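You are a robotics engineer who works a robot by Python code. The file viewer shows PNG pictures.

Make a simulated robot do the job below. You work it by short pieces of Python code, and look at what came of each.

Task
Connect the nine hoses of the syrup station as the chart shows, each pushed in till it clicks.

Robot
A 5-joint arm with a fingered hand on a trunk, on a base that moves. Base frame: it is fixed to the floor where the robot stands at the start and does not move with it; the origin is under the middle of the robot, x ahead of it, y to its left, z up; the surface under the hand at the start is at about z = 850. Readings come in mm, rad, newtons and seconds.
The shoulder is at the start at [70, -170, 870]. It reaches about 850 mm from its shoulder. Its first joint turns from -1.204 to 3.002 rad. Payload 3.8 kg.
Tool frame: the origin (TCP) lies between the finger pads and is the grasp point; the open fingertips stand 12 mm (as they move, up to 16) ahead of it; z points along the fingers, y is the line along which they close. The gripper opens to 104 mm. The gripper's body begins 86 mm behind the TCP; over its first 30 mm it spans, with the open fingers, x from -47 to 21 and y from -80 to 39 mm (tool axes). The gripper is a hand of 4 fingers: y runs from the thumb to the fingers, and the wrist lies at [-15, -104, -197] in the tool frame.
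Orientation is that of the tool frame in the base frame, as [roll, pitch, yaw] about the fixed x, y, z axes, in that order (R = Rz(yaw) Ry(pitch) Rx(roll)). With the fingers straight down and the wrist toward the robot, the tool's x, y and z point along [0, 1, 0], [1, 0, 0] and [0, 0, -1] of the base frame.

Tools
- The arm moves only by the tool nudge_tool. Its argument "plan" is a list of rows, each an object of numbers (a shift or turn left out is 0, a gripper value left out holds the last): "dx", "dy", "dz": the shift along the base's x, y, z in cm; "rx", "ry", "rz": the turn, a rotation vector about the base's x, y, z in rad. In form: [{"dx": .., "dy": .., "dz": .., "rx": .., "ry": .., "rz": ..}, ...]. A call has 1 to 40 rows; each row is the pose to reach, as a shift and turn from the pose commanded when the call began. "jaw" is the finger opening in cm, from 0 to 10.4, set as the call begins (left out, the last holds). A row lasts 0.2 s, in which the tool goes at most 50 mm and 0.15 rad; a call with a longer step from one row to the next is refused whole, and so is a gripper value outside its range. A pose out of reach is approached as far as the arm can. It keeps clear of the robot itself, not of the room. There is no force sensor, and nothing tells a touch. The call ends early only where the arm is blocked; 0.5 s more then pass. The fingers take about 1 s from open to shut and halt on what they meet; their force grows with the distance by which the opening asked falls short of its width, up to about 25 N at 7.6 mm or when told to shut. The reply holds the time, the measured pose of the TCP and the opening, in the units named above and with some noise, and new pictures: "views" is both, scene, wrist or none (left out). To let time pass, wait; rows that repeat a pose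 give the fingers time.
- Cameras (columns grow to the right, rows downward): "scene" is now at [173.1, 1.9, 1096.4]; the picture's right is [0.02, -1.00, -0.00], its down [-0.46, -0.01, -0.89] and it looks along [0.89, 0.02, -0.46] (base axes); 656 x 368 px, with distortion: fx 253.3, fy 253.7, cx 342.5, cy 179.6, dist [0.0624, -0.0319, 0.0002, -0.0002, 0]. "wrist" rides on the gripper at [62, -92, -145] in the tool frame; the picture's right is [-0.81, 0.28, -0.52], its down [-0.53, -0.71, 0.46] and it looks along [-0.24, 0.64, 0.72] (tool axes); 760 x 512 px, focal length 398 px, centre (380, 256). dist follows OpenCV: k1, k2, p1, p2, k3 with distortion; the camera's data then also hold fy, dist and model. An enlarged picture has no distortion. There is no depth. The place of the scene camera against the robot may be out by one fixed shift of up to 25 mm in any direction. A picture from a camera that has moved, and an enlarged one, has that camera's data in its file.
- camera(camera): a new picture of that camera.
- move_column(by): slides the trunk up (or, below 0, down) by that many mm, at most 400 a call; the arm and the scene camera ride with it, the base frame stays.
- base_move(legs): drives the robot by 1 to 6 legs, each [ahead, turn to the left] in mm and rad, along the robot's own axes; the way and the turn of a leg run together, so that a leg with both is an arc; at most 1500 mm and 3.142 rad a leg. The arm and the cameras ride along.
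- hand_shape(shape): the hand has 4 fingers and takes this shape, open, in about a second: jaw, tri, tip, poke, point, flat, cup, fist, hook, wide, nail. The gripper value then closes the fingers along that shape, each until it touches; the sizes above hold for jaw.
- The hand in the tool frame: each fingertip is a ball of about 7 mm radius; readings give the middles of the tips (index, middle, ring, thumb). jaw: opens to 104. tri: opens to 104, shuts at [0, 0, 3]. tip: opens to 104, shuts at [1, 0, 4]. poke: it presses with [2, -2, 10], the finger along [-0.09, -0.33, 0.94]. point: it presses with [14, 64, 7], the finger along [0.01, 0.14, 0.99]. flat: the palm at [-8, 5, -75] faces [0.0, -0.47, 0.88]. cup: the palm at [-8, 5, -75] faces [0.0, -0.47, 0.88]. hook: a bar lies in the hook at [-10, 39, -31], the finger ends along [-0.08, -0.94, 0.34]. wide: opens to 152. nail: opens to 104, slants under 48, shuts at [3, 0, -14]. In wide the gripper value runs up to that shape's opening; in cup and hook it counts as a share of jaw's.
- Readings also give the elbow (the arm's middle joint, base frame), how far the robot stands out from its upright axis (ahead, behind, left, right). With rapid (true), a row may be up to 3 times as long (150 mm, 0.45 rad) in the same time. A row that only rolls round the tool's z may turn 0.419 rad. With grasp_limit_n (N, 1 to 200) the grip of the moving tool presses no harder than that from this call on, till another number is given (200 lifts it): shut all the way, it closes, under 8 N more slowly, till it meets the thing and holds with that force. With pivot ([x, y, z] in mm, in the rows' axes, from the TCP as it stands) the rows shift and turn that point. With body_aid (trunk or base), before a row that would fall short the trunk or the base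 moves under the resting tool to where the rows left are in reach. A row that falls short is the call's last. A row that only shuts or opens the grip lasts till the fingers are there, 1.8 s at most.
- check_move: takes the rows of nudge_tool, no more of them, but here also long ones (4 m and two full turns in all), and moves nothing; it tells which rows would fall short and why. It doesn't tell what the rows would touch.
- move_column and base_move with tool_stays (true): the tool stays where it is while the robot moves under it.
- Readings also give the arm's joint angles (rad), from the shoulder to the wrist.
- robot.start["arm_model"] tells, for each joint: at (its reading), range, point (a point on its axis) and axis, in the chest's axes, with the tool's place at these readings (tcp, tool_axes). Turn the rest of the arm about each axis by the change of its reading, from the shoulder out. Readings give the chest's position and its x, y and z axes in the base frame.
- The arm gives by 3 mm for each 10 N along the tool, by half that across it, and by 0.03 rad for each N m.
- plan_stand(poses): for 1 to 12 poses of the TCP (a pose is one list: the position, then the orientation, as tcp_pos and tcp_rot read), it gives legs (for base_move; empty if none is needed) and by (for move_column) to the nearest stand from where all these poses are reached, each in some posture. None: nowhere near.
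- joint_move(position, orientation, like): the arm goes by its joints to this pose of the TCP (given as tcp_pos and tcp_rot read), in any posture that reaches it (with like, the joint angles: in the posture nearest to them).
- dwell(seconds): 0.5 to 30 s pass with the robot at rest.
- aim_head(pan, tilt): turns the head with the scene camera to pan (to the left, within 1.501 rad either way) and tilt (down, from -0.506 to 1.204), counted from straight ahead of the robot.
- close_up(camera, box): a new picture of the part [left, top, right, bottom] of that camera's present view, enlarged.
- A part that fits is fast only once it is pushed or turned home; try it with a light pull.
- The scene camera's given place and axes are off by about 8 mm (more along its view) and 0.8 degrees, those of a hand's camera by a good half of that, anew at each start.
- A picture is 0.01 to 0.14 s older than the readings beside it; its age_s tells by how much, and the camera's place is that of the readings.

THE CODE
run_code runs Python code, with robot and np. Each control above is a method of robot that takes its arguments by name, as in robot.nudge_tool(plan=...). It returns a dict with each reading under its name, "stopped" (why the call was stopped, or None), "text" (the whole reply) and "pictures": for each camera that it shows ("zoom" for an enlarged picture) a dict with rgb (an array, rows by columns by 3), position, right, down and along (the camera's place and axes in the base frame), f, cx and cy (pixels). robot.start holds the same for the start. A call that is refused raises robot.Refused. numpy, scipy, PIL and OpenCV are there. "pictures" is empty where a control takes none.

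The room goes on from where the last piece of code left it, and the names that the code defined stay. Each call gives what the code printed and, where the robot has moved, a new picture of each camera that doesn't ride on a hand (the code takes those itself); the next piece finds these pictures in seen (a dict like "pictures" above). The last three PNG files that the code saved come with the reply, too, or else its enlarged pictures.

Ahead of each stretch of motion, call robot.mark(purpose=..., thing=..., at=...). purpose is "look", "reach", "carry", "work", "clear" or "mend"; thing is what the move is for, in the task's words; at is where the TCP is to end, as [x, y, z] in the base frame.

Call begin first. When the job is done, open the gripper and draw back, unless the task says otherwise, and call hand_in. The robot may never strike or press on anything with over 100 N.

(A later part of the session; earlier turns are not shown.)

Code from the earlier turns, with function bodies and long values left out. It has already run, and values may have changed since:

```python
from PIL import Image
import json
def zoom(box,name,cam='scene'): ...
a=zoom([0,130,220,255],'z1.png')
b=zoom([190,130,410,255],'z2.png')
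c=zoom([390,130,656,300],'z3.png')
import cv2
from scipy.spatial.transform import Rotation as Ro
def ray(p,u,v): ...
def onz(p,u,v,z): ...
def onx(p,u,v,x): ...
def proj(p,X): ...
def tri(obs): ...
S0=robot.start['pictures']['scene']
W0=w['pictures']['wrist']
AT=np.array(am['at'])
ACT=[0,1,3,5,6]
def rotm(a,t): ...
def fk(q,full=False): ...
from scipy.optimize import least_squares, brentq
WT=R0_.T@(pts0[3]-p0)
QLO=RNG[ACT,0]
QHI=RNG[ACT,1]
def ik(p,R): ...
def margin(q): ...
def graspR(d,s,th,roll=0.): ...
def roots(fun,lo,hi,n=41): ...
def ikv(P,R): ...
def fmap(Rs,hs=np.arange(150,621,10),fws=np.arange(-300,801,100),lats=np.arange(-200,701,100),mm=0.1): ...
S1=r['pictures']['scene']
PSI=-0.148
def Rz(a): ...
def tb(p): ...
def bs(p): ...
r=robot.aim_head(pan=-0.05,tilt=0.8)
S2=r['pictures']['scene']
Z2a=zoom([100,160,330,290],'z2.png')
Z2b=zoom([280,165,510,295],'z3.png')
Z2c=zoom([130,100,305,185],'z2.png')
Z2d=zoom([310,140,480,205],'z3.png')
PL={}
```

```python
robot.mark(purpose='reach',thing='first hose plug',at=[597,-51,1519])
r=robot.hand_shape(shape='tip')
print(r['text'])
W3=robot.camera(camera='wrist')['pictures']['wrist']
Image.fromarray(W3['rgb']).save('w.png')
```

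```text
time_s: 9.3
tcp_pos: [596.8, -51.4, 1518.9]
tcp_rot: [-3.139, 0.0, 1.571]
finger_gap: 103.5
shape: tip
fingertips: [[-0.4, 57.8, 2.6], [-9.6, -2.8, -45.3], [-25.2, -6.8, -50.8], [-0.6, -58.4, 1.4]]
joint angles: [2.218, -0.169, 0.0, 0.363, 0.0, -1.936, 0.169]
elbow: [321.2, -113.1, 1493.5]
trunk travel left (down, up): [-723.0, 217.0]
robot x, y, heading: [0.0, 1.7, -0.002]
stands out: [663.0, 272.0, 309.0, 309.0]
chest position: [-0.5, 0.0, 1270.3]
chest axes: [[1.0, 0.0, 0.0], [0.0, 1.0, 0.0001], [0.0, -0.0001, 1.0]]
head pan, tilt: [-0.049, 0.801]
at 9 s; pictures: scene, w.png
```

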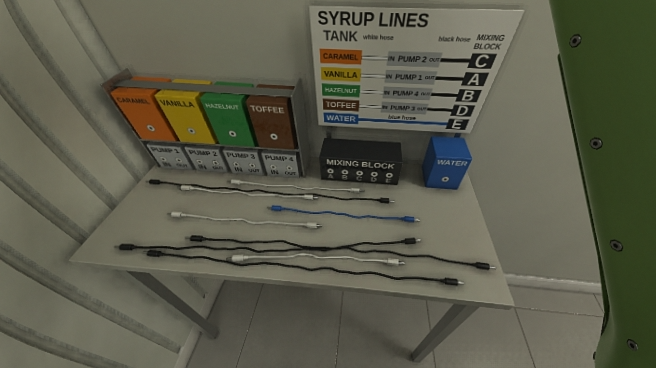

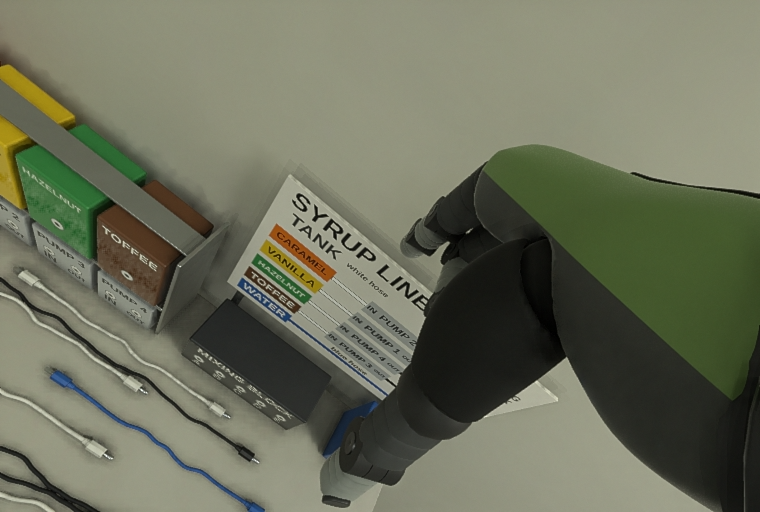

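```python
from scipy.ndimage import map_coordinates, gaussian_filter
def projv(p,X):
    X=np.asarray(X,float)-p['position']
    x,y,z=X@p['right'],X@p['down'],X@p['along']
    x=x/z;y=y/z
    if 'dist' in p:
        k1,k2,p1,p2,k3=p['dist']; r2=x*x+y*y; s=1+k1*r2+k2*r2*r2+k3*r2**3
        x,y=x*s+2*p1*x*y+p2*(r2+2*x*x),y*s+p1*(r2+2*y*y)+2*p2*x*y
    return np.stack([p['cx']+p['f']*x,p['cy']+p.get('fy',p['f'])*y],-1)
EXT=bs([1,0,0]);EYT=bs([0,1,0]);EZ=np.array([0,0,1.])
def rectify(p,C,e1,e2,half,step,half2=None):
    g=np.arange(-half,half+1e-6,step); g2=g if half2 is None else np.arange(-half2,half2+1e-6,step)
    A,B=np.meshgrid(g,g2)
    uv=projv(p,C+A[...,None]*e1+B[...,None]*e2).astype(np.float32)
    return cv2.remap(p['rgb'],uv[...,0],uv[...,1],cv2.INTER_CUBIC,borderMode=cv2.BORDER_CONSTANT)
def ringfind(p,C,search=12,step=0.2):
    im=rectify(p,C,-EYT,-EZ,search+11,step).astype(np.float32).min(2)
    g=np.arange(-11,11+1e-6,step);A,B=np.meshgrid(g,g);r=np.hypot(A,B)
    t=gaussian_filter(((r>3.9)&(r<9.3)).astype(np.float32),0.5/step)
    m=(r<10.6).astype(np.float32)
    res=cv2.matchTemplate(im,t,cv2.TM_CCOEFF_NORMED,mask=m); res[~np.isfinite(res)]=0
    j,i=np.unravel_index(np.argmax(res),res.shape)
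    X=C-EYT*(i*step-search)-EZ*(j*step-search)
    return projv(p,X),float(res[j,i]),X
SK={}
for n,(u,v) in dict(car=(77,135),van=(227,144),haz=(380,154),tof=(536,163),P1I=(122,251),P1O=(180,255),P2I=(257,260),P2O=(315,265),P3I=(394,270),P3O=(453,274),P4I=(534,280),P4O=(595,285)).items():
    o,d=ray(Z2c,u,v);SK[n]=o+d*(720-o@EXT)/(d@EXT)
for n,(u,v) in dict(A=(80,181),B=(136,185),C=(193,189),D=(251,193),E=(309,197),wat=(524,212)).items():
    o,d=ray(Z2d,u,v);SK[n]=o+d*(720-o@EXT)/(d@EXT)
OBS=[]
def inview(p,X,m=8):
    uv=projv(p,X);h,w_=p['rgb'].shape[:2]
    return (X-p['position'])@p['along']>20 and m<uv[0]<w_-m and m<uv[1]<h-m
tiles=[]
for nm,p,cam in (('a',a,'scene'),('b',b,'scene'),('c',c,'scene'),('S0',S0,'scene'),('S1',S1,'scene'),('Z2c',Z2c,'scene'),('Z2d',Z2d,'scene'),('W0',W0,'wrist'),('W3',W3,'wrist')):
    s=''
    for n,C in SK.items():
        if inview(p,C):
            uv,sc,X=ringfind(p,C,search=16)
            s+=' %s:%.2f(%.1f,%.1f)'%(n,sc,*(tb(X-C)[1:]))
            OBS.append(dict(view=nm,p=p,cam=cam,n=n,uv=uv,sc=sc))
    print(nm,s)
for n in SK:print(n,tb(SK[n]))
Image.fromarray(np.hstack([rectify(Z2d,SK['A'],-EYT,-EZ,15,0.1),rectify(W0,SK['A'],-EYT,-EZ,15,0.1)])).save('z1.png')
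```

```text
a  P2I:0.85(-0.8,-2.6) P2O:0.84(-2.0,-1.6)
b  P2O:0.84(-2.0,-1.6) P3I:0.85(-0.6,-2.2) P3O:0.84(-1.4,-2.2) P4I:0.85(-0.2,-1.8) P4O:0.84(-0.6,-1.0) A:0.82(-0.2,-0.8) B:0.82(-0.6,-0.6) C:0.82(-0.4,-0.6) D:0.82(0.4,-0.8)
c  C:0.82(-0.2,-0.4) D:0.82(0.2,-0.6) E:0.84(0.2,-0.6) wat:0.82(0.0,-0.6)
S0  car:0.93(-1.2,-2.0) van:0.93(-0.4,-2.2) haz:0.89(-0.2,-1.4) tof:0.88(-0.2,-1.8) P1I:0.79(-1.4,-1.4) P1O:0.80(-1.2,-1.4) P2I:0.78(0.0,-1.8) P2O:0.78(-1.2,-0.6) P3I:0.80(0.0,-1.2) P3O:0.81(-0.8,-1.4) P4I:0.81(0.6,-1.2) P4O:0.82(0.2,-0.2) A:0.89(0.6,0.0) B:0.89(0.2,0.0) C:0.89(0.4,0.2) D:0.89(0.8,0.2) E:0.88(1.0,0.0) wat:0.87(0.8,0.0)
S1  P1I:0.81(3.6,-3.8) P1O:0.82(4.0,-3.8) P2I:0.83(4.6,-4.0) P2O:0.82(3.4,-2.8) P3I:0.83(4.4,-3.2) A:0.23(2.2,16.0) B:0.18(-7.4,-14.4)
Z2c  car:0.85(0.0,0.6) van:0.86(0.6,0.2) haz:0.82(0.4,0.4) tof:0.82(0.2,-0.2) P1I:0.85(0.0,0.4) P1O:0.84(0.2,0.2) P2I:0.85(1.0,-0.2) P2O:0.85(-0.2,0.8) P3I:0.85(0.8,0.0) P3O:0.84(-0.2,-0.2) P4I:0.85(1.0,0.0) P4O:0.83(0.6,0.8)
Z2d  A:0.80(0.4,0.6) B:0.80(0.0,0.6) C:0.79(0.0,0.6) D:0.79(0.4,0.4) E:0.80(0.2,0.2) wat:0.79(-0.6,-0.2)
W0  tof:0.94(-7.0,3.6) P3O:0.90(-12.4,9.8) P4I:0.91(-8.2,9.8) P4O:0.91(-6.2,10.4) A:0.93(-0.8,9.8) B:0.93(0.6,9.6) C:0.93(2.4,9.4) D:0.92(4.4,9.0) E:0.88(6.4,8.4) wat:0.89(10.6,7.6)
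W3  haz:0.22(-1.6,14.8) tof:0.25(11.0,7.0) P3I:0.23(15.2,-8.4) P3O:0.23(6.4,-15.4) P4I:0.19(-12.2,-16.0) P4O:0.19(-4.6,16.0) A:0.29(12.0,-9.0) B:0.44(0.6,16.0) C:0.51(2.4,16.0) D:0.59(5.6,16.0) E:0.41(-3.4,-12.6) wat:0.22(-12.6,5.2)
car [ 720.     625.392 1027.152]
van [ 720.     506.114 1027.292]
haz [ 720.     387.424 1026.677]
tof [ 720.     268.751 1027.153]
P1I [720.    651.812 908.013]
P1O [720.    600.103 908.046]
P2I [720.    531.995 908.453]
P2O [720.    481.766 907.321]
P3I [720.    413.227 907.889]
P3O [720.    362.68  908.002]
P4I [720.    294.12  907.574]
P4O [720.    243.068 906.706]
A [720.    112.029 906.504]
B [720.     66.851 906.387]
C [720.     21.225 906.348]
D [720.    -24.825 906.387]
E [720.    -70.5   906.425]
wat [ 720.    -236.675  906.376]
at 9 s; pictures: z1.png
```

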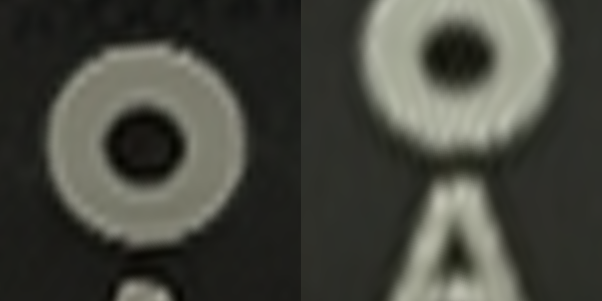

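```python
NAMES=list(SK)
# layout: psi, Xpump, Xtank, Xmix, Xwat, Yp1, pitch, half, zlow, zhigh, YA, pitchM, Ywat, zmix
LAY0=np.array([-0.148,720,720,720,720,625,119,25.5,905,1025,112,45.6,-237,905.])
def layout(L):
    psi,xp,xt,xm,xw,y1,pt,hf,zl,zh,ya,pm,yw,zm=L
    o={}
    for i,n in enumerate(('car','van','haz','tof')):
        o[n]=[xt,y1-i*pt,zh];o['P%dI'%(i+1)]=[xp,y1-i*pt+hf,zl];o['P%dO'%(i+1)]=[xp,y1-i*pt-hf,zl]
    for i,n in enumerate('ABCDE'):o[n]=[xm,ya-i*pm,zm]
    o['wat']=[xw,yw,zm]
    R=Rz(psi);return {n:R@np.array(v) for n,v in o.items()}
CAL=dict(scene=np.zeros(9),wrist=np.zeros(6))
def corr(p,cam,cal=None,extra=None):
    k=(CAL if cal is None else cal)[cam]
    R=np.array([p['right'],p['down'],p['along']]).T
    U,_,Vt=np.linalg.svd(R);R=U@Vt
    pos=p['position']+R@k[3:6]
    if cam=='scene': pos=pos+Rz(p.get('hd',0.))@k[6:9]
    R=R@Ro.from_rotvec(k[:3]*1e-3).as_matrix()
    if extra is not None:
        pos=pos+extra[3:];R=Ro.from_rotvec(extra[:3]*1e-3).as_matrix()@R
    q=dict(p);q.update(position=pos,right=R[:,0],down=R[:,1],along=R[:,2]);return q
for o in OBS:o['view']={'a':'S0','b':'S0','c':'S0','Z2c':'S2','Z2d':'S2'}.get(o['view'],o['view']) if not(o['view']=='S0') else 'drop'
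OBS=[o for o in OBS if o['view']!='drop' or o['n'] in('car','van','haz','tof','P1I','P1O')]
for o in OBS:
    if o['view']=='drop':o['view']='S0'
OBS=[o for o in OBS if o['sc']>0.75]
LAY=LAY0.copy();VX={}
def BA(verbose=True):
    global LAY,VX,SK,PSI,EXT,EYT
    views=sorted({o['view'] for o in OBS});vi={v:i for i,v in enumerate(views)}
    groups={}
    for o in OBS:groups.setdefault((o['view'],id(o['p'])),[]).append(o)
    def res(x,det=False):
        L=x[:14].copy();L[0]*=1e-3;cal=dict(scene=x[14:23],wrist=x[23:29]);ex=x[29:].reshape(-1,6)
        S=layout(L);r=[];d={}
        for (v,_),g in groups.items():
            p=corr(g[0]['p'],g[0]['cam'],cal,ex[vi[v]])
            X=np.array([S[o['n']] for o in g]);dep=(X-p['position'])@p['along']
            e=(projv(p,X)-np.array([o['uv'] for o in g]))
            sig=np.hypot(0.25,0.15*p['f']/dep)
            r.append((e/sig[:,None]).ravel());d.setdefault(v,[]).extend(np.linalg.norm(e,axis=1)*dep/p['f'])
        if det:return d
        r+= [x[14:17]/9,x[17:20]/6,x[20:23]/12,x[23:26]/5,x[26:29]/3,(ex[:,:3]/1.5).ravel(),(ex[:,3:]/0.7).ravel(),(x[2:5]-x[1])/3,[(x[13]-x[8])/2]]
        return np.concatenate(r)
    x0=np.concatenate([LAY,CAL['scene'],CAL['wrist']]+[VX.get(v,np.zeros(6)) for v in views]);x0[0]*=1e3
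    s=least_squares(res,x0,loss='soft_l1',f_scale=2.)
    x=s.x;LAY=x[:14].copy();LAY[0]*=1e-3;CAL['scene']=x[14:23];CAL['wrist']=x[23:29];VX={v:x[29+6*i:35+6*i] for v,i in vi.items()}
    SK=layout(LAY);PSI=LAY[0];EXT=bs([1,0,0]);EYT=bs([0,1,0])
    if verbose:
        sd=np.sqrt(np.diag(np.linalg.pinv(s.jac.T@s.jac)))
        print('LAY',LAY,'psi %.4f'%PSI);print(' sd',sd[:14]);print('cal',CAL);print(' sd',sd[14:29])
        for v,e in list(res(x,True).items())[-8:]:print(v,'n',len(e),'rms mm %.2f'%np.sqrt(np.mean(np.square(e))),VX[v])
def addview(name,p,cam,search=6,minsc=0.78,names=None):
    pc=corr(p,cam);s=''
    for n in (names or NAMES):
        if inview(pc,SK[n],10):
            uv,sc,X=ringfind(pc,SK[n],search=search)
            if sc>minsc:
                OBS.append(dict(view=name,p=p,cam=cam,n=n,uv=uv,sc=sc));s+=' %s:%.2f(%.1f,%.1f)'%(n,sc,*(tb(X-SK[n])[1:]))
    print(name,s)
BA()
addview('W3',W3,'wrist',search=12,minsc=0.6)
BA()
```

```text
LAY [  -0.151  729.671  729.324  729.744  729.708  632.215  119.854   25.949  898.499 1018.77   114.541   46.002 -238.008  898.443] psi -0.1511
 sd [3.904 3.421 3.348 3.407 3.418 4.364 0.499 0.124 3.355 3.221 3.683 0.171 3.885 3.352]
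cal {'scene': array([ 2.988,  3.991,  0.958, -1.942,  2.248, -2.065,  6.241, -0.582, -6.121]), 'wrist': array([-1.646, -0.771, -1.286,  0.058,  0.081, -0.523])}
 sd [2.507 3.329 2.536 2.319 3.158 2.554 3.68  3.993 4.372 3.431 2.944 3.036 2.918 2.921 2.939]
S0 n 21 rms mm 0.41 [ 0.043 -0.109 -0.04  -0.081  0.034  0.204]
S1 n 5 rms mm 0.10 [-0.352  0.761 -0.504  0.038 -0.106 -0.247]
S2 n 18 rms mm 0.11 [-0.599 -0.604  0.484  0.063  0.07   0.021]
W0 n 10 rms mm 0.12 [-0.065  0.184  0.039 -0.021  0.002  0.02 ]
W3  haz:0.89(-5.0,5.8) tof:0.90(-3.6,5.8) P3I:0.70(-5.6,8.0) P3O:0.70(-5.0,8.2) P4I:0.75(-4.0,8.0) P4O:0.75(-3.6,8.2) A:0.83(-1.4,8.2) B:0.81(-1.0,8.2) C:0.80(-0.4,8.4) D:0.79(0.4,8.4) E:0.83(0.8,8.4)
LAY [  -0.151  727.994  727.903  728.119  728.075  629.985  119.412   25.859  898.88  1018.731  114.243   45.849 -237.152  898.767] psi -0.1514
 sd [3.892 3.301 3.233 3.295 3.307 3.959 0.329 0.091 3.291 3.2   3.639 0.121 3.771 3.293]
cal {'scene': array([ 1.74 ,  4.476,  1.346, -2.433,  0.362, -3.073,  6.91 , -1.138, -8.222]), 'wrist': array([-4.462, -3.141, -1.487,  0.1  ,  0.041, -0.648])}
 sd [2.301 3.295 2.545 2.289 2.937 2.482 3.587 3.969 4.229 2.921 2.531 2.941 2.92  2.922 2.949]
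S0 n 21 rms mm 0.41 [ 0.117 -0.348  0.073 -0.213  0.059  0.406]
S1 n 5 rms mm 0.12 [ 0.009  0.313 -0.752  0.07  -0.161 -0.129]
S2 n 18 rms mm 0.12 [-0.43   0.187  0.61   0.164  0.097 -0.294]
W0 n 10 rms mm 0.12 [-0.664 -0.229 -0.144  0.314 -0.282 -0.292]
W3 n 11 rms mm 0.14 [ 0.672  0.722  0.173 -0.339  0.286  0.32 ]
at 9 s; pictures: none, as the robot has not moved
```

```python
cS0=lambda p:corr(p,'scene',extra=VX['S0']);cS2=lambda p:corr(p,'scene',extra=VX['S2'])
for ob in ([(cS2(Z2a),598,188),(cS0(b),364,195),(corr(W0,'wrist',extra=VX['W0']),92,400)],[(cS2(Z2b),325,279),(cS0(c),180,242)],[(cS2(Z2a),77,246),(cS0(a),80,222)],[(cS2(Z2b),218,74),(cS0(b),565,108),(corr(W0,'wrist',extra=VX['W0']),297,346)]):
    X,e=tri(ob);print(tb(X),np.round(e,1))
def topview(p,z,x0=360,x1=780,y0=-360,y1=760,step=1.0,grid=True):
    C=bs([(x0+x1)/2,(y0+y1)/2,z])
    im=rectify(p,C,-EYT,-EXT,(y1-y0)/2,step,(x1-x0)/2).copy()
    if grid:
        for Y in range(int(np.ceil(y0/50)*50),int(y1)+1,50):
            u=int(round((y1-Y)/step));cv2.line(im,(u,0),(u,6),(255,0,0),1)
            if Y%100==0 or step<0.6:cv2.putText(im,str(Y),(u-12,18),0,0.4,(255,255,0),1)
        for X in range(int(np.ceil(x0/50)*50),int(x1)+1,50):
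            v=int(round((x1-X)/step));cv2.line(im,(0,v),(6,v),(255,0,0),1);cv2.putText(im,str(X),(8,v+4),0,0.4,(255,255,0),1)
    return im
ZP=861.
for n,(p,u,v) in dict(k1L=(Z2a,155,63),w1L=(Z2a,240,80),w4L=(Z2a,380,63),w1R=(Z2a,590,107),bL=(Z2a,496,139),w2L=(Z2a,215,155),w2R=(Z2a,598,188),k2L=(Z2a,272,223),k3L=(Z2a,77,246),k4L=(Z2a,154,265),w3L=(Z2a,387,280),
   w4R=(Z2b,218,74),k1R=(Z2b,302,103),bR=(Z2b,373,157),k3R=(Z2b,375,219),w3R=(Z2b,325,279),k2R=(Z2b,578,287),k4R=(Z2b,490,333)).items():
    PL[n]=tb(onz(cS2(p),u,v,ZP));print(n,PL[n])
A_=topview(cS2(Z2a),ZP);B_=topview(cS2(Z2b),ZP)
Image.fromarray(np.where(A_.sum(2,keepdims=True)>0,A_,B_)).save('top.png')
z1=zoom([180,170,290,232],'z1.png');z2=zoom([260,170,370,232],'z2.png')
```

```text
[546.579 143.352 861.969] [0.8 0.5 0.4]
[461.695 -74.782 863.577] [0.1 0.1]
[436.959 592.174 865.163] [1.4 1.4]
[687.06   31.206 863.419] [0.7 0.3 0.5]
k1L [661.091 662.542 861.   ]
w1L [646.364 555.629 861.   ]
w4L [686.478 414.571 861.   ]
w1R [647.146 170.403 861.   ]
bL [595.805 256.78  861.   ]
w2L [548.141 527.853 861.   ]
w2R [548.164 143.455 861.   ]
k2L [480.26 433.98 861.  ]
k3L [440.197 595.722 861.   ]
k4L [429.572 516.13  861.   ]
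w3L [436.441 307.547 861.   ]
w4R [688.521  30.858 861.   ]
k1R [657.011 -58.74  861.   ]
bR [ 595.441 -126.689  861.   ]
k3R [ 526.209 -122.819  861.   ]
w3R [462.992 -75.267 861.   ]
k2R [ 477.361 -289.077  861.   ]
k4R [ 429.471 -206.933  861.   ]
at 9 s; pictures: top.png, z1.png, z2.png
```

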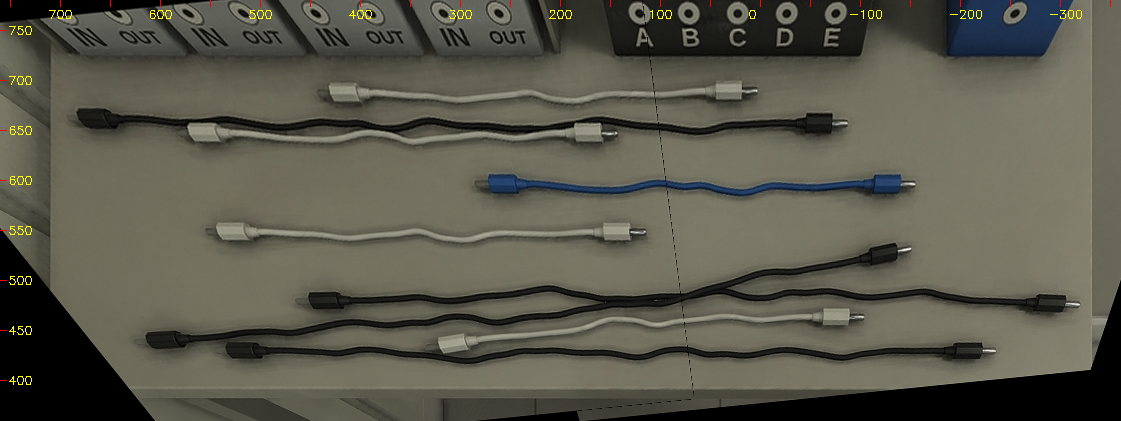

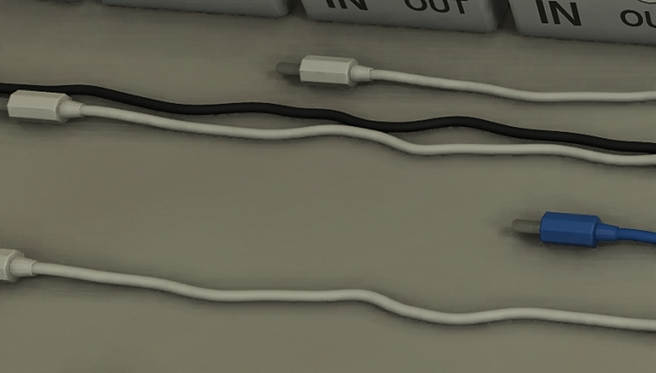

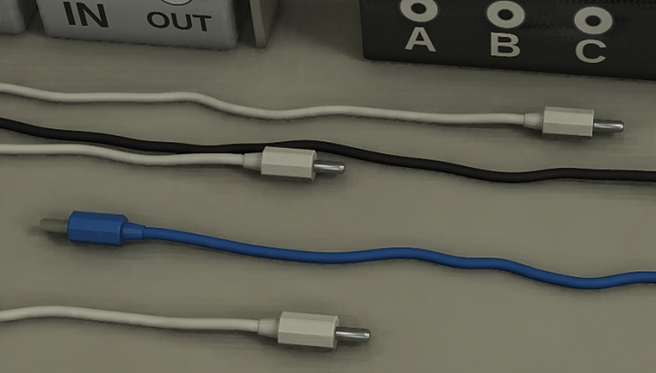

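```python
d=np.array([1.,0,0]);n=np.array([0,-1.,0])
kw=dict(fws=np.arange(-200,651,50),lats=np.arange(250,651,50),hs=np.arange(100,621,5))
print('pickA');fmap([graspR(d,1,t) for t in np.radians(np.arange(24,34,1.5))],**kw)
print('pickB');fmap([graspR(-d,-1,t) for t in np.radians(np.arange(45,55,1.5))],**kw)
kw['lats']=np.arange(450,701,50)
print('insA roll -30..0');fmap([graspR(n,1,np.radians(29),r) for r in np.radians(np.arange(-30,1,1.5))],**kw)
print('insA roll 0..30');fmap([graspR(n,1,np.radians(29),r) for r in np.radians(np.arange(0,31,1.5))],**kw)
print('insB');fmap([graspR(n,-1,np.radians(50),r) for r in np.radians(np.arange(-15,16,1.5))],**kw)
print(graspR(n,1,0.5,0.4)@WT,graspR(n,1,0.5,0)@WT)
```

```text
pickA
lat\fw  -200  -150  -100   -50     0    50   100   150   200   250   300   350   400   450   500   550   600   650
  250      .     .     .     .     .     .     .     . 39-39 36-41 36-40 35-38 32-34 24-27     .     .     .     .
  300      .     .     .     .     .     .     .     .     . 41-45 39-46 40-45 38-42 35-37 18-30     .     .     .
  350      .     .     .     .     .     .     .     .     . 43-50 42-51 44-50 43-48 41-44 34-39 10-30     .     .
  400      .     .     .     .     .     .     .     .     . 45-54 45-55 48-55 48-53 46-49 41-44 10-38     .     .
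  450      .     .     .     .     .     .     .     . 48-55 45-60 49-61 52-60 52-57 50-53 44-49 10-42 17-26     .
  500      .     .     .     .     .     .     .     . 47-62 45-62 57-60     .     .     .     . 10-35     .     .
  550  39-48 48-52     .     .     . 60-60 55-60 48-59 46-55     .     .     .     .     . 10-10 10-16     .     .
  600  10-40 41-42     .     . 53-53 51-53 48-53 45-50 43-44     .     .     .     .     .     .     .     .     .
  650      . 10-30     .     . 45-45 44-45 42-44 40-41     .     .     .     .     .     .     .     .     .     .
pickB
lat\fw  -200  -150  -100   -50     0    50   100   150   200   250   300   350   400   450   500   550   600   650
  250      . 49-50     .     .     .     .     .     .     .     .     .     .     .     .     .     .     .     .
  300  52-55 53-56 52-56 53-55     .     .     .     .     .     .     .     .     .     .     .     .     .     .
  350  56-59 57-60 56-60 54-59 53-57 52-54     .     .     .     .     .     .     .     .     .     .     .     .
  400  59-62 59-62 58-62 56-61 54-59 50-57 49-53     .     .     .     .     .     .     .     .     .     .     .
  450  60-62 60-62 59-62 57-62 55-60 51-57 46-53 44-48     .     .     .     .     .     .     .     .     .     .
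  500  60-61 59-62 58-62 56-61 54-59 50-56 45-52 38-47 35-37     .     .     .     .     .     .     .     .     .
  550      .     .     . 54-55 51-56 47-53 42-49 31-43 26-30     .     .     .     .     .     .     .     .     .
  600      .     .     .     . 47-47 42-47 35-43 14-35     .     .     .     .     .     .     .     .     .     .
  650      .     .     .     .     . 34-37 10-33     .     .     .     .     .     .     .     .     .     .     .
insA roll -30..0
lat\fw  -200  -150  -100   -50     0    50   100   150   200   250   300   350   400   450   500   550   600   650
  450      .     .     .     . 52-55 52-55 52-54 50-53 49-51 46-49     .     .     .     .     .     .     .     .
  500      .     . 56-57 53-58 50-58 48-59 47-58 45-57 44-53 41-45     .     .     .     .     .     .     .     .
  550      .     .     . 50-52 47-52 42-52 41-52 39-51 37-47 34-37     .     .     .     .     .     .     .     .
  600      .     .     .     . 41-44 35-45 33-44 31-42 28-38     .     .     .     .     .     .     .     .     .
  650      .     .     .     . 33-35 24-35 21-34 16-32     .     .     .     .     .     .     .     .     .     .
  700      .     .     .     . 10-21 11-20     .     .     .     .     .     .     .     .     .     .     .     .
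insA roll 0..30
lat\fw  -200  -150  -100   -50     0    50   100   150   200   250   300   350   400   450   500   550   600   650
  450      .     .     .     .     .     .     .     .     . 47-49 43-46 39-43 34-38 27-32     .     .     .     .
  500      .     .     .     .     .     .     . 57-57 52-55 44-53 37-51 33-48 26-43     .     .     .     .     .
  550      .     .     .     .     .     .     .     . 47-48 34-46 31-44 23-39 19-34     .     .     .     .     .
  600      .     .     .     .     .     .     .     . 38-40 23-37 17-34 16-29     .     .     .     .     .     .
  650      .     .     .     .     .     .     .     . 10-29 10-26     .     .     .     .     .     .     .     .
  700      .     .     .     .     .     . 11-19 10-15     .     .     .     .     .     .     .     .     .     .
insB
lat\fw  -200  -150  -100   -50     0    50   100   150   200   250   300   350   400   450   500   550   600   650
  450      .     .     .     .     .     .     .     .     . 41-48 38-50 33-50 27-48 22-44 26-39 10-31 10-20     .
  500      .     .     .     .     .     .     .     .     . 41-53 38-55 33-55 27-53 21-49 21-43 10-37 10-28     .
  550      .     .     .     .     .     .     .     . 45-61 40-59 37-56 32-53 26-50 19-45 17-40 10-18     .     .
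  600  25-30     .     .     .     .     . 57-57 49-56 42-55 38-53 35-50 30-47 22-27 16-22 12-16     .     .     .
  650  10-37 10-39     .     .     . 51-51 47-50 42-49 38-47 35-45 31-42 25-28 16-22 10-14     .     .     .     .
  700      . 10-30 10-32     .     . 42-42 39-42 36-40 32-38 29-34 23-26 15-18     .     .     .     .     .     .
[ 31.543 107.701 193.437] [104.381 107.701 165.883]
at 9 s; pictures: none, as the robot has not moved
```

```python
robot.mark(purpose='look',thing='free floor along the table',at=[597,-51,1519])
r=robot.aim_head(pan=-1.25,tilt=0.9)
S3=r['pictures']['scene']
print({k:v for k,v in S3.items() if k!='rgb'})
for P in ([0,-600,0],[0,-1000,0],[300,-900,0],[-340,-900,0],[-340,-400,0],[300,-400,0]):print(P,projv(S3,bs(P)))
```

```text
{'position': array([  80.8,  -92.8, 1448.2]), 'right': array([-0.949, -0.315,  0.   ]), 'down': array([-0.247,  0.744, -0.621]), 'along': array([ 0.196, -0.589, -0.784]), 'f': 253.3, 'cx': 342.5, 'cy': 179.6, 'fy': 253.7, 'dist': array([ 0.062, -0.032,  0.   , -0.   ,  0.   ]), 'model': 'radial', 'age_s': 0.088}
[0, -600, 0] [401.293 284.258]
[0, -1000, 0] [421.719 225.401]
[300, -900, 0] [371.72  218.612]
[-340, -900, 0] [476.155 264.388]
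[-340, -400, 0] [458.893 361.519]
[300, -400, 0] [335.424 292.225]
at 11 s; pictures: scene
```

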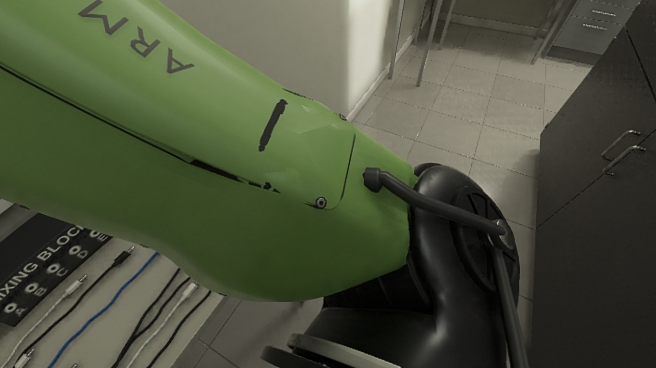

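```python
p=corr(S3,'scene')
for u,v in ((532,362),(534,300),(536,225),(541,135),(540,180),(355,112),(392,75),(450,25),(590,62),(205,345)):print((u,v),tb(onz(p,u,v,0)),tb(onz(p,u,v,857)))
z1=zoom([400,0,656,368],'z1.png')
```

```text
(532, 362) [-629.876 -548.024    0.   ] [-194.934 -267.867  857.   ]
(534, 300) [-628.006 -841.088    0.   ] [-194.175 -386.779  857.   ]
(536, 225) [ -624.083 -1326.317     0.   ] [-192.584 -583.662  857.   ]
(541, 135) [ -629.337 -2259.892     0.   ] [-194.715 -962.464  857.   ]
(540, 180) [ -636.485 -1734.104     0.   ] [-197.616 -749.123  857.   ]
(355, 112) [  870.827 -1859.057     0.   ] [ 413.981 -799.823  857.   ]
(392, 75) [  787.289 -2607.84      0.   ] [  380.085 -1103.644   857.   ]
(450, 25) [  523.565 -4139.3       0.   ] [  273.078 -1725.039   857.   ]
(590, 62) [-1075.38  -3822.735     0.   ] [ -375.699 -1596.592   857.   ]
(205, 345) [744.335  75.853   0.   ] [362.656 -14.727 857.   ]
at 11 s; pictures: z1.png
```

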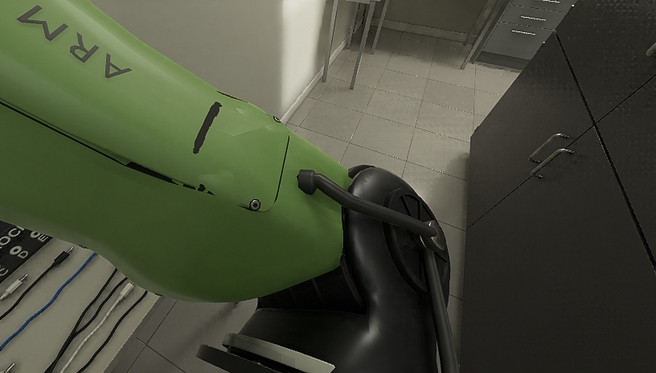

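```python
from scipy.interpolate import CubicSpline, PchipInterpolator
from scipy.spatial.transform import Slerp
ST={};LOG=[]
def upd(r):
    ST.update(P=np.array(r['tcp_pos']),R=Ro.from_euler('xyz',r['tcp_rot']).as_matrix(),q=np.array(r['joint angles'])[ACT],gap=r['finger_gap'],tips=np.array(r['fingertips']),
              CP=np.array(r['chest position']),CR=np.array(r['chest axes']).T,xyh=np.array(r['robot x, y, heading']),t=r['time_s'],trunk=r['trunk travel left (down, up)'])
    LOG.append(dict(ST))
upd(r)
TZ=854.5
def chest():return ST['CP'],ST['CR']
def ikw(P,R,ch):
    o=ik(ch[1].T@(P-ch[0]),ch[1].T@R)
    return o[0] if o else (None,np.nan)
def fkw(q,ch):
    p,R=fk(q);return ch[0]+ch[1]@p,ch[1]@R
def solveR(X,G,Rp,Sig,ch):
    """tool point G at X, orientation nearest to Rp (Sig: 3x3 columns = allowed turn directions, scaled)"""
    u=np.zeros(3)
    def f(u):
        R=Ro.from_rotvec(Sig@u).as_matrix()@Rp
        return ikw(X-R@G,R,ch)+(R,)
    for it in range(25):
        q,g,R=f(u)
        if q is None:return None
        J=np.array([(f(u+1e-4*e)[1]-g)/1e-4 for e in np.eye(3)])
        if not np.all(np.isfinite(J)):return None
        un=J*(J@u-g)/(J@J);du=un-u;m=np.linalg.norm(Sig@du)
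        if abs(g)<2e-5 and m<2e-4:break
        u=u+du*min(1,0.2/max(m,1e-9))*(1 if it<10 else 0.5)
    if abs(g)>1e-3:return None
    return dict(P=X-R@G,R=R,q=q,u=u,X=X)
def hand_spheres(gap):
    h=gap/2
    return np.array([[1,h+14,-20,8],[4,36+h*0.25,-45,9],[6,27,-85,12],[0,-h-17,-25,9],[0,-38-h*0.3,-55,13],[0,-55,-95,22],[-11,20,-22,9],[-28,18,-26,9],[-28,32,-45,9],[-13,0,-105,35],[-13,-45,-125,35],[-15,-75,-160,42],[-15,-104,-197,50],[62,-92,-145,25]],float)
HN=['idxDIP','idxPIP','idxMCP','thIP','thMP','thBase','midKn','ringKn','ringPIP','palm','heel','cuff','wrist','cam']
def boxes():
    T=TZ;xs=LAY[1]
    return dict(table=([392,-335,T-90],[860,715,T]),rack=([xs-1,200,T],[860,705,T+300]),mix=([xs,-108,T],[830,152,T+100]),water=([xs,-285,T],[830,-190,T+135]),chart=([815,-300,T],[900,200,T+480]),wall=([860,-3000,0],[1000,1000,3000]),left=([-2000,752,0],[1000,900,3000]))
def clearance(P,R,q,ch,gap=30):
    H=hand_spheres(gap);C=P+H[:,:3]@R.T;rad=list(H[:,3]);nm=list(HN)
    pts=fk(q,True)[2];e=ch[0]+ch[1]@pts[2];w_=ch[0]+ch[1]@pts[3];s=ch[0]+ch[1]@pts[1]
    ex=[e+(w_-e)*t for t in (0,.25,.5,.75)]+[(s+e)/2]
    C=np.vstack([C,ex])@Rz(PSI);rad=np.array(rad+[65,60,55,50,70]);nm+=['elbow','fa','fa','fa','ua']
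    best=(1e9,)
    for k,(lo,hi) in boxes().items():
        dd=np.maximum(np.array(lo)-C,C-np.array(hi));ds=np.linalg.norm(np.maximum(dd,0),axis=1)+np.minimum(dd.max(1),0)-rad
        i=np.argmin(ds)
        if ds[i]<best[0]:best=(round(float(ds[i]),1),nm[i],k)
    return best
def standch(Yc,z,Xc=-30.):
    return np.append(bs([Xc,Yc,0])[:2],z),Rz(PSI+np.pi/2)
DEG=np.pi/180
THP={1:28*DEG,-1:49*DEG}
def pickfam(d,s,phi=0.,th=None):
    R=graspR(d,s,THP[s] if th is None else th,phi)
    d=np.array(d)/np.linalg.norm(d)
    return R,np.array([np.cross(EZ,d)*3*DEG,d*1.0*DEG,EZ*1.5*DEG]).T
def insfam(s,th,roll=0.):
    R=graspR(EXT,s,th,roll)
    return R,np.array([EXT*12*DEG,EYT*0.02*DEG,EZ*0.02*DEG]).T
GP=np.array([0.5,0,5.])
def scan(Xs,fam,Yc0,zs=np.arange(1150,1481,30),dY=np.arange(-600,151,30),Xc=-30.):
    out=[]
    for y in Yc0+dY:
        for z in zs:
            ch=standch(y,z,Xc);q,g=ikw(Xs[0]-fam[0]@GP,fam[0],ch)
            if q is None or abs(g)>0.45:continue
            so=[solveR(X,GP,*fam,ch) for X in Xs]
            if any(s is None for s in so):continue
            m=min(margin(s['q']) for s in so)
            if m<0.1 or min(s['q'][2] for s in so)<0.5:continue
            out.append((np.linalg.norm(so[0]['u']),y,z,m,so[0]))
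    return sorted(out,key=lambda t:t[0])
import time;t0=time.time()
Xp=bs([PL['bR'][0],PL['bR'][1]+4,TZ+8.5])
o=scan([Xp,Xp+60*EZ],pickfam(-EYT,-1),-127)
for u,y,z,m,s in o[:14]:print('%.2f'%u,y,z,'%.2f'%m,s['q'],s['u'],clearance(s['P'],s['R'],s['q'],standch(y,z)))
Xi=SK['wat']-17*EXT
o=scan([Xi,Xi-40*EXT],insfam(-1,49*DEG),-237)
for u,y,z,m,s in o[:20]:print('%.2f'%u,y,z,'%.2f'%m,s['q'],s['u'][0]*12,clearance(s['P'],s['R'],s['q'],standch(y,z),15))
print(time.time()-t0)
```

```text
0.01 -97 1480 0.50 [-0.396  0.699  0.864 -1.225  1.281] [-0.011  0.005  0.003] (16.5, 'idxDIP', 'table')
0.21 -187 1450 0.34 [-0.262  0.733  0.961 -1.417  1.193] [ 0.192 -0.07  -0.034] (16.7, 'idxDIP', 'table')
0.34 -277 1390 0.15 [-0.116  0.786  1.087 -1.644  1.083] [ 0.324 -0.097 -0.021] (16.8, 'idxDIP', 'table')
0.45 -67 1480 0.53 [-0.452  0.696  0.86  -1.193  1.304] [-0.382  0.182  0.142] (16.2, 'idxDIP', 'table')
0.49 -217 1420 0.23 [-0.227  0.762  1.041 -1.547  1.139] [-0.459  0.151  0.058] (16.1, 'idxDIP', 'table')
0.55 -127 1480 0.48 [-0.34   0.701  0.863 -1.249  1.262] [ 0.488 -0.209 -0.134] (16.9, 'idxDIP', 'table')
0.59 -247 1420 0.24 [-0.164  0.759  1.025 -1.539  1.133] [ 0.561 -0.183 -0.061] (17.0, 'idxDIP', 'table')
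0.63 -157 1450 0.35 [-0.323  0.733  0.971 -1.41   1.206] [-0.579  0.218  0.12 ] (16.0, 'idxDIP', 'table')
0.74 -37 1480 0.55 [-0.505  0.691  0.851 -1.151  1.33 ] [-0.614  0.316  0.272] (16.1, 'idxDIP', 'table')
0.86 23 1480 0.41 [-0.605  0.678  0.812 -1.034  1.393] [-0.636  0.408  0.42 ] (16.1, 'idxDIP', 'table')
0.88 -247 1390 0.14 [-0.181  0.791  1.106 -1.658  1.085] [-0.845  0.253  0.067] (15.8, 'idxDIP', 'table')
0.89 -7 1480 0.48 [-0.557  0.685  0.836 -1.098  1.36 ] [-0.699  0.397  0.375] (16.0, 'idxDIP', 'table')
1.14 -217 1450 0.34 [-0.201  0.731  0.948 -1.416  1.183] [ 1.062 -0.383 -0.165] (17.4, 'idxDIP', 'table')
1.22 -157 1480 0.47 [-0.283  0.702  0.857 -1.264  1.246] [ 1.103 -0.456 -0.263] (17.4, 'idxDIP', 'table')
0.09 -597 1360 0.79 [-0.275  1.04   1.087 -0.29   0.277] -1.061171785518676 (12.6, 'ringKn', 'water')
0.09 -597 1330 0.67 [-0.393  1.152  1.2   -0.35   0.43 ] -1.1291703941187499 (12.6, 'ringKn', 'water')
0.11 -597 1390 0.90 [-0.164  0.947  0.948 -0.215  0.143] -1.3232491104884958 (12.6, 'ringKn', 'water')
0.13 -597 1420 0.73 [-0.044  0.865  0.769 -0.112  0.016] -1.5158731451742957 (12.6, 'ringKn', 'water')
0.16 -627 1270 0.51 [-0.507  1.343  1.313 -0.409  0.679] 1.930278308699597 (12.6, 'ringKn', 'water')
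0.16 -627 1390 0.81 [-0.033  0.896  0.846 -0.157  0.066] 1.9485321952631658 (12.6, 'ringKn', 'water')
0.17 -627 1420 0.59 [ 0.098  0.821  0.628 -0.025 -0.058] 1.9930998570438998 (12.6, 'ringKn', 'water')
0.18 -597 1300 0.50 [-0.544  1.303  1.296 -0.4    0.627] -2.10147161148851 (12.6, 'ringKn', 'water')
0.20 -627 1360 0.92 [-0.14   0.978  1.001 -0.243  0.189] 2.4322557016026805 (12.6, 'ringKn', 'water')
0.24 -627 1330 0.83 [-0.242  1.072  1.124 -0.31   0.322] 2.860825157612949 (12.6, 'ringKn', 'water')
0.24 -627 1300 0.71 [-0.355  1.186  1.227 -0.364  0.475] 2.9089661790469 (12.6, 'ringKn', 'water')
0.37 -567 1450 0.62 [-0.027  0.827  0.651 -0.039 -0.048] -4.487111188121053 (12.6, 'ringKn', 'water')
0.39 -567 1390 0.78 [-0.289  0.998  1.031 -0.26   0.218] -4.713629363137346 (12.6, 'ringKn', 'water')
0.40 -567 1420 0.84 [-0.169  0.908  0.872 -0.172  0.084] -4.801769068496111 (12.6, 'ringKn', 'water')
0.40 -567 1360 0.66 [-0.411  1.105  1.158 -0.328  0.367] -4.837386743732106 (12.6, 'ringKn', 'water')
0.44 -657 1390 0.68 [ 0.109  0.846  0.712 -0.078 -0.016] 5.2650009512175755 (12.6, 'ringKn', 'water')
0.47 -567 1330 0.50 [-0.556  1.243  1.265 -0.384  0.55 ] -5.666017542463035 (12.6, 'ringKn', 'water')
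0.48 -657 1360 0.86 [-0.002  0.919  0.895 -0.185  0.101] 5.714287875129537 (12.6, 'ringKn', 'water')
0.54 -657 1330 0.97 [-0.097  0.999  1.033 -0.261  0.22 ] 6.435616844415953 (12.6, 'ringKn', 'water')
0.55 -657 1240 0.57 [-0.435  1.355  1.317 -0.412  0.694] 6.635322235751788 (12.6, 'ringKn', 'water')
1.2981500625610352
at 11 s; pictures: none, as the robot has not moved
```

```python
robot.mark(purpose='reach',thing='blue hose, right plug',at=[float(v) for v in Xp])
r=robot.base_move(legs=[[-45,float(PSI+np.pi/2-ST['xyh'][2])],[-200,0]]);upd(r)
print(r['text'])
print(tb([*ST['xyh'][:2],0]),ST['xyh'][2]-PSI-np.pi/2)
r=robot.move_column(by=150);upd(r)
print(r['text'])
```

```text
time_s: 16.7
tcp_pos: [70.9, 351.3, 1521.6]
tcp_rot: [3.14, -0.001, 3.006]
finger_gap: 103.9
shape: tip
fingertips: [[0.1, 57.9, 2.1], [-9.3, -4.6, -46.8], [-25.3, -7.1, -55.3], [0.0, -60.5, 2.0]]
joint angles: [2.22, -0.171, 0.0, 0.361, 0.0, -1.934, 0.171]
elbow: [94.6, 72.8, 1495.3]
trunk travel left (down, up): [-722.0, 218.0]
robot x, y, heading: [-57.6, -232.8, 1.439]
stands out: [662.0, 272.0, 309.0, 309.0]
chest position: [-57.6, -231.0, 1270.0]
chest axes: [[0.1337, 0.991, 0.0013], [-0.991, 0.1337, 0.0001], [0.0, -0.0013, 1.0]]
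head pan, tilt: [-1.25, 0.901]
[ -21.826 -238.825    0.   ] 0.0196177980220249
time_s: 18.9
tcp_pos: [71.9, 355.2, 1668.8]
tcp_rot: [-3.141, -0.001, 3.006]
finger_gap: 103.9
shape: tip
fingertips: [[0.1, 57.9, 2.1], [-9.3, -4.6, -46.8], [-25.3, -7.1, -55.3], [0.0, -60.5, 2.0]]
joint angles: [2.217, -0.171, 0.0, 0.361, 0.0, -1.934, 0.171]
elbow: [96.9, 74.2, 1643.0]
trunk travel left (down, up): [-872.0, 68.0]
robot x, y, heading: [-57.6, -232.7, 1.439]
stands out: [665.0, 272.0, 309.0, 309.0]
chest position: [-57.8, -229.2, 1420.4]
chest axes: [[0.1342, 0.991, -0.0002], [-0.991, 0.1342, 0.0002], [0.0002, 0.0002, 1.0]]
head pan, tilt: [-1.25, 0.901]
at 19 s; pictures: scene
```

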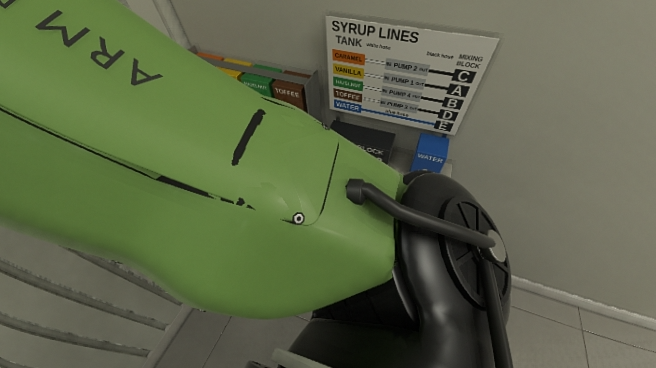

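```python
import re
def tips_at(rows):
    t=robot.check_move(plan=rows)['text']
    m=re.search(r'base frame\): (\[\[.*\]\])',t)
    return np.array(json.loads(m.group(1))),t
def probe(n=4):
    """commanded pose, from the fingertips that check_move reports (nothing moves)"""
    T=[];
    for k in range(n):
        o=(k+0.5)/n-0.5
        t,_=tips_at([dict(dx=o/10,dy=o/10,dz=o/10)]);T.append(t-o)
    T=np.mean(T,0);L=ST['tips']
    R,_=Ro.align_vectors(T-T.mean(0),L-L.mean(0));R=R.as_matrix()
    return T.mean(0)-R@L.mean(0),R
Pc,Rc=probe()
print(Pc,ST['P'],Ro.from_matrix(Rc@ST['R'].T).as_rotvec(),fkw(ST['q'],chest())[0],fkw(AT[ACT],chest())[0])
def torows(path,P0,R0):
    rows=[]
    for s in path:
        d=(s['P']-P0)/10;rv=Ro.from_matrix(s['R']@R0.T).as_rotvec()
        rows.append({k:float(round(v,5)) for k,v in zip(('dx','dy','dz','rx','ry','rz'),[*d,*rv])})
    return rows
def retime(dense,vmax=42.,wmax=0.125,ease=True,vend=None):
    """dense: list of dict(P,R,q); returns samples, one per row"""
    ds=[max(np.linalg.norm(b['P']-a['P'])/b.get('v',vmax),np.linalg.norm(Ro.from_matrix(b['R']@a['R'].T).as_rotvec())/wmax,np.abs(b['q']-a['q']).max()/0.16) for a,b in zip(dense,dense[1:])]
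    s=np.concatenate([[0],np.cumsum(ds)]);tot=s[-1]
    n=int(np.ceil(tot+(1.2 if ease and tot>1.5 else 0)));n=max(n,1)
    wt=np.ones(n)
    if ease and n>=3:wt[0]=0.45;wt[-1]=0.35
    ts=np.cumsum(wt)/wt.sum()*tot
    Ps=np.array([d['P'] for d in dense]);Qs=np.array([d['q'] for d in dense])
    s=s+np.arange(len(s))*1e-9
    sl=Slerp(s,Ro.from_matrix([d['R'] for d in dense]))
    return [dict(P=np.array([np.interp(t,s,Ps[:,i]) for i in range(3)]),R=sl(min(t,s[-1])).as_matrix(),q=np.array([np.interp(t,s,Qs[:,i]) for i in range(5)])) for t in ts]
def jpath(qs,ch,n=120):
    qs=np.array(qs);d=np.concatenate([[0],np.cumsum(np.linalg.norm(np.diff(qs,axis=0),axis=1))])
    f=PchipInterpolator(d,qs) if len(qs)>2 else (lambda t:qs[0]+(qs[1]-qs[0])*t/d[-1])
    out=[]
    for t in np.linspace(0,d[-1],n):
        q=f(t);P,R=fkw(q,ch);out.append(dict(P=P,R=R,q=q))
    return out
def report(path,ch,gap=30):
    cl=[clearance(s['P'],s['R'],s['q'],ch,gap) for s in path]
    print('rows',len(path),'min clear',min(cl),'min margin %.2f'%min(margin(s['q']) for s in path))
ch=chest()
fam=pickfam(-EYT,-1)
hov=solveR(Xp+70*EZ,GP,*fam,ch);fin=solveR(Xp,GP,*fam,ch)
print(hov['q'],hov['u'],fin['q'],fin['u'])
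path=retime(jpath([ST['q'],hov['q']],ch))
report(path,ch)
for s in path[::3]:print(tb(s['P']))
rows=torows(path,ST['P'],ST['R'])
print(robot.check_move(plan=rows)['text'])
```

```text
[  70.764  354.828 1670.204] [  71.9  355.2 1668.8] [ 0.    -0.007  0.001] [  71.804  355.367 1669.418] [  71.896  354.862 1670.271]
[-0.242  0.832  1.209 -1.829  1.026] [-3.59   0.972  0.208] [-0.206  0.755  1.042 -1.567  1.144] [-0.269  0.089  0.034]
rows 33 min clear (52.3, 'idxDIP', 'table') min margin 0.07
[  24.521  372.035 1655.624]
[  73.361  424.882 1556.392]
[ 124.157  453.45  1448.539]
[ 176.654  456.945 1337.803]
[ 230.61   435.712 1229.78 ]
[ 285.802  390.99  1129.854]
[ 341.995  324.918 1043.213]
[398.925 240.731 974.676]
[456.282 142.626 928.778]
[513.652  36.078 909.572]
[570.421 -71.885 920.535]
every row is in reach
fingertips at the last pose, as now bent (base frame): [[627.0, -218.0, 937.0], [570.0, -171.0, 969.0], [567.0, -172.0, 987.0], [510.0, -201.0, 935.0]]
at 19 s; pictures: scene
```

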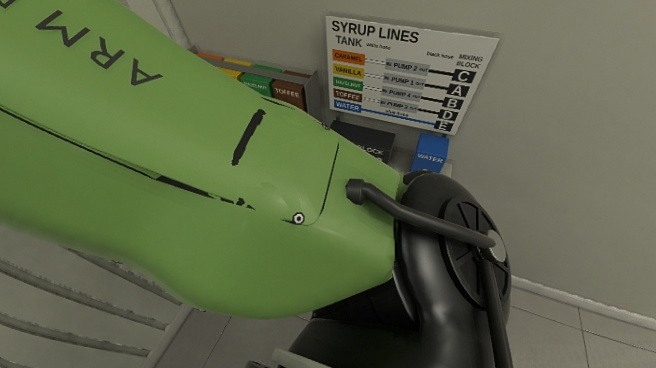

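```python
ISO=np.eye(3)*5*DEG
CMD={}
def setcmd(P,R):
    ch=chest();CMD['p']=ch[1].T@(P-ch[0]);CMD['R']=ch[1].T@R;CMD['w']=(P.copy(),R.copy())
def getcmd():return CMD['w']
setcmd(*fkw(AT[ACT],chest()))
def run(path,jaw=None,views=None,check=True,**kw):
    rows=torows(path,*getcmd())
    assert len(rows)<=40,len(rows)
    if check:
        t=robot.check_move(plan=rows)['text']
        if not t.startswith('every row'):
            print('NOT RUN:',t);return None
    a=dict(plan=rows,**kw)
    if jaw is not None:a['jaw']=jaw/10
    if views:a['views']=views
    z0=ST['trunk'][0]
    r=robot.nudge_tool(**a);upd(r)
    setcmd(path[-1]['P'],path[-1]['R'])
    e=tb(ST['P']-path[-1]['P']);er=tb(Ro.from_matrix(ST['R']@path[-1]['R'].T).as_rotvec())
    print('t %.1f'%ST['t'],'tcp',tb(ST['P']).round(1),'err',e.round(1),(er*1e3).round(0),'gap',ST['gap'],'trunk%+.0f'%(z0-ST['trunk'][0]),'stopped:',r['stopped'])
    if r['stopped'] or 'short' in r['text']:print(r['text'])
    return r
via=solveR(bs([520,130,1030]),GP,fam[0],ISO,ch);print(via['q'],via['u'])
path=retime(jpath([ST['q'],via['q']],ch));report(path,ch)
for s in path[::4]:print(tb(s['P']))
```

```text
[ 0.367  0.747  1.282 -2.055  0.872] [2.861 1.589 0.077]
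rows 25 min clear (157.1, 'idxPIP', 'rack') min margin -0.05
[  26.352  371.608 1656.822]
[ 108.171  432.675 1532.778]
[ 192.754  449.609 1397.203]
[ 278.957  421.534 1264.535]
[ 365.662  350.76  1149.301]
[ 451.435  243.164 1066.622]
[ 520.808  132.57  1034.353]
at 19 s; pictures: none, as the robot has not moved
```

```python
def qnear(X,Rp,ch,q0,wr=60.,mm=0.12):
    def f(q):
        P,R=fkw(q,ch);return np.concatenate([P+R@GP-X,wr*Ro.from_matrix(R@Rp.T).as_rotvec()])
    s=least_squares(f,np.clip(q0,QLO+mm+1e-3,QHI-mm-1e-3),bounds=(QLO+mm,QHI-mm))
    P,R=fkw(s.x,ch);return dict(P=P,R=R,q=s.x)
via=qnear(bs([540,90,1020]),fam[0],ch,via['q']);print(via['q'],tb(via['P']),Ro.from_matrix(via['R']@fam[0].T).as_rotvec())
path=retime(jpath([ST['q'],via['q']],ch));report(path,ch)
robot.mark(purpose='reach',thing='blue hose, right plug',at=[float(v) for v in fin['P']])
r=run(path,jaw=30,views='wrist')
print(r['text'])
W4=r['pictures']['wrist'];Image.fromarray(W4['rgb']).save('w.png')
```

```text
[ 0.025  0.845  1.587 -1.887  0.923] [ 544.845   93.832 1018.877] [ 0.227 -0.007  0.303]
rows 26 min clear (157.5, 'idxPIP', 'rack') min margin 0.07
t 24.5 tcp [ 545.4   93.4 1017.7] err [ 0.6 -0.4 -1.2] [1. 1. 4.] gap 28.1 trunk+0 stopped: None
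time_s: 24.5
tcp_pos: [553.3, 10.1, 1017.7]
tcp_rot: [3.133, 0.628, 1.721]
finger_gap: 28.1
shape: tip
fingertips: [[0.0, 22.5, 3.4], [-9.3, -4.6, -46.8], [-24.8, -7.1, -55.1], [-0.7, -23.0, 3.6]]
joint angles: [0.023, 0.845, 0.0, 1.585, 0.0, -1.881, 0.923]
elbow: [374.8, -182.3, 1197.4]
joints allow a turn about the tool's z of: [0.0, 0.0]
trunk travel left (down, up): [-872.0, 68.0]
robot x, y, heading: [-57.6, -232.7, 1.439]
stands out: [451.0, 272.0, 309.0, 613.0]
chest position: [-57.6, -229.4, 1420.4]
chest axes: [[0.1341, 0.991, -0.0001], [-0.991, 0.1341, 0.0003], [0.0003, 0.0, 1.0]]
head pan, tilt: [-1.25, 0.901]
at 24 s; pictures: scene, w.png
```

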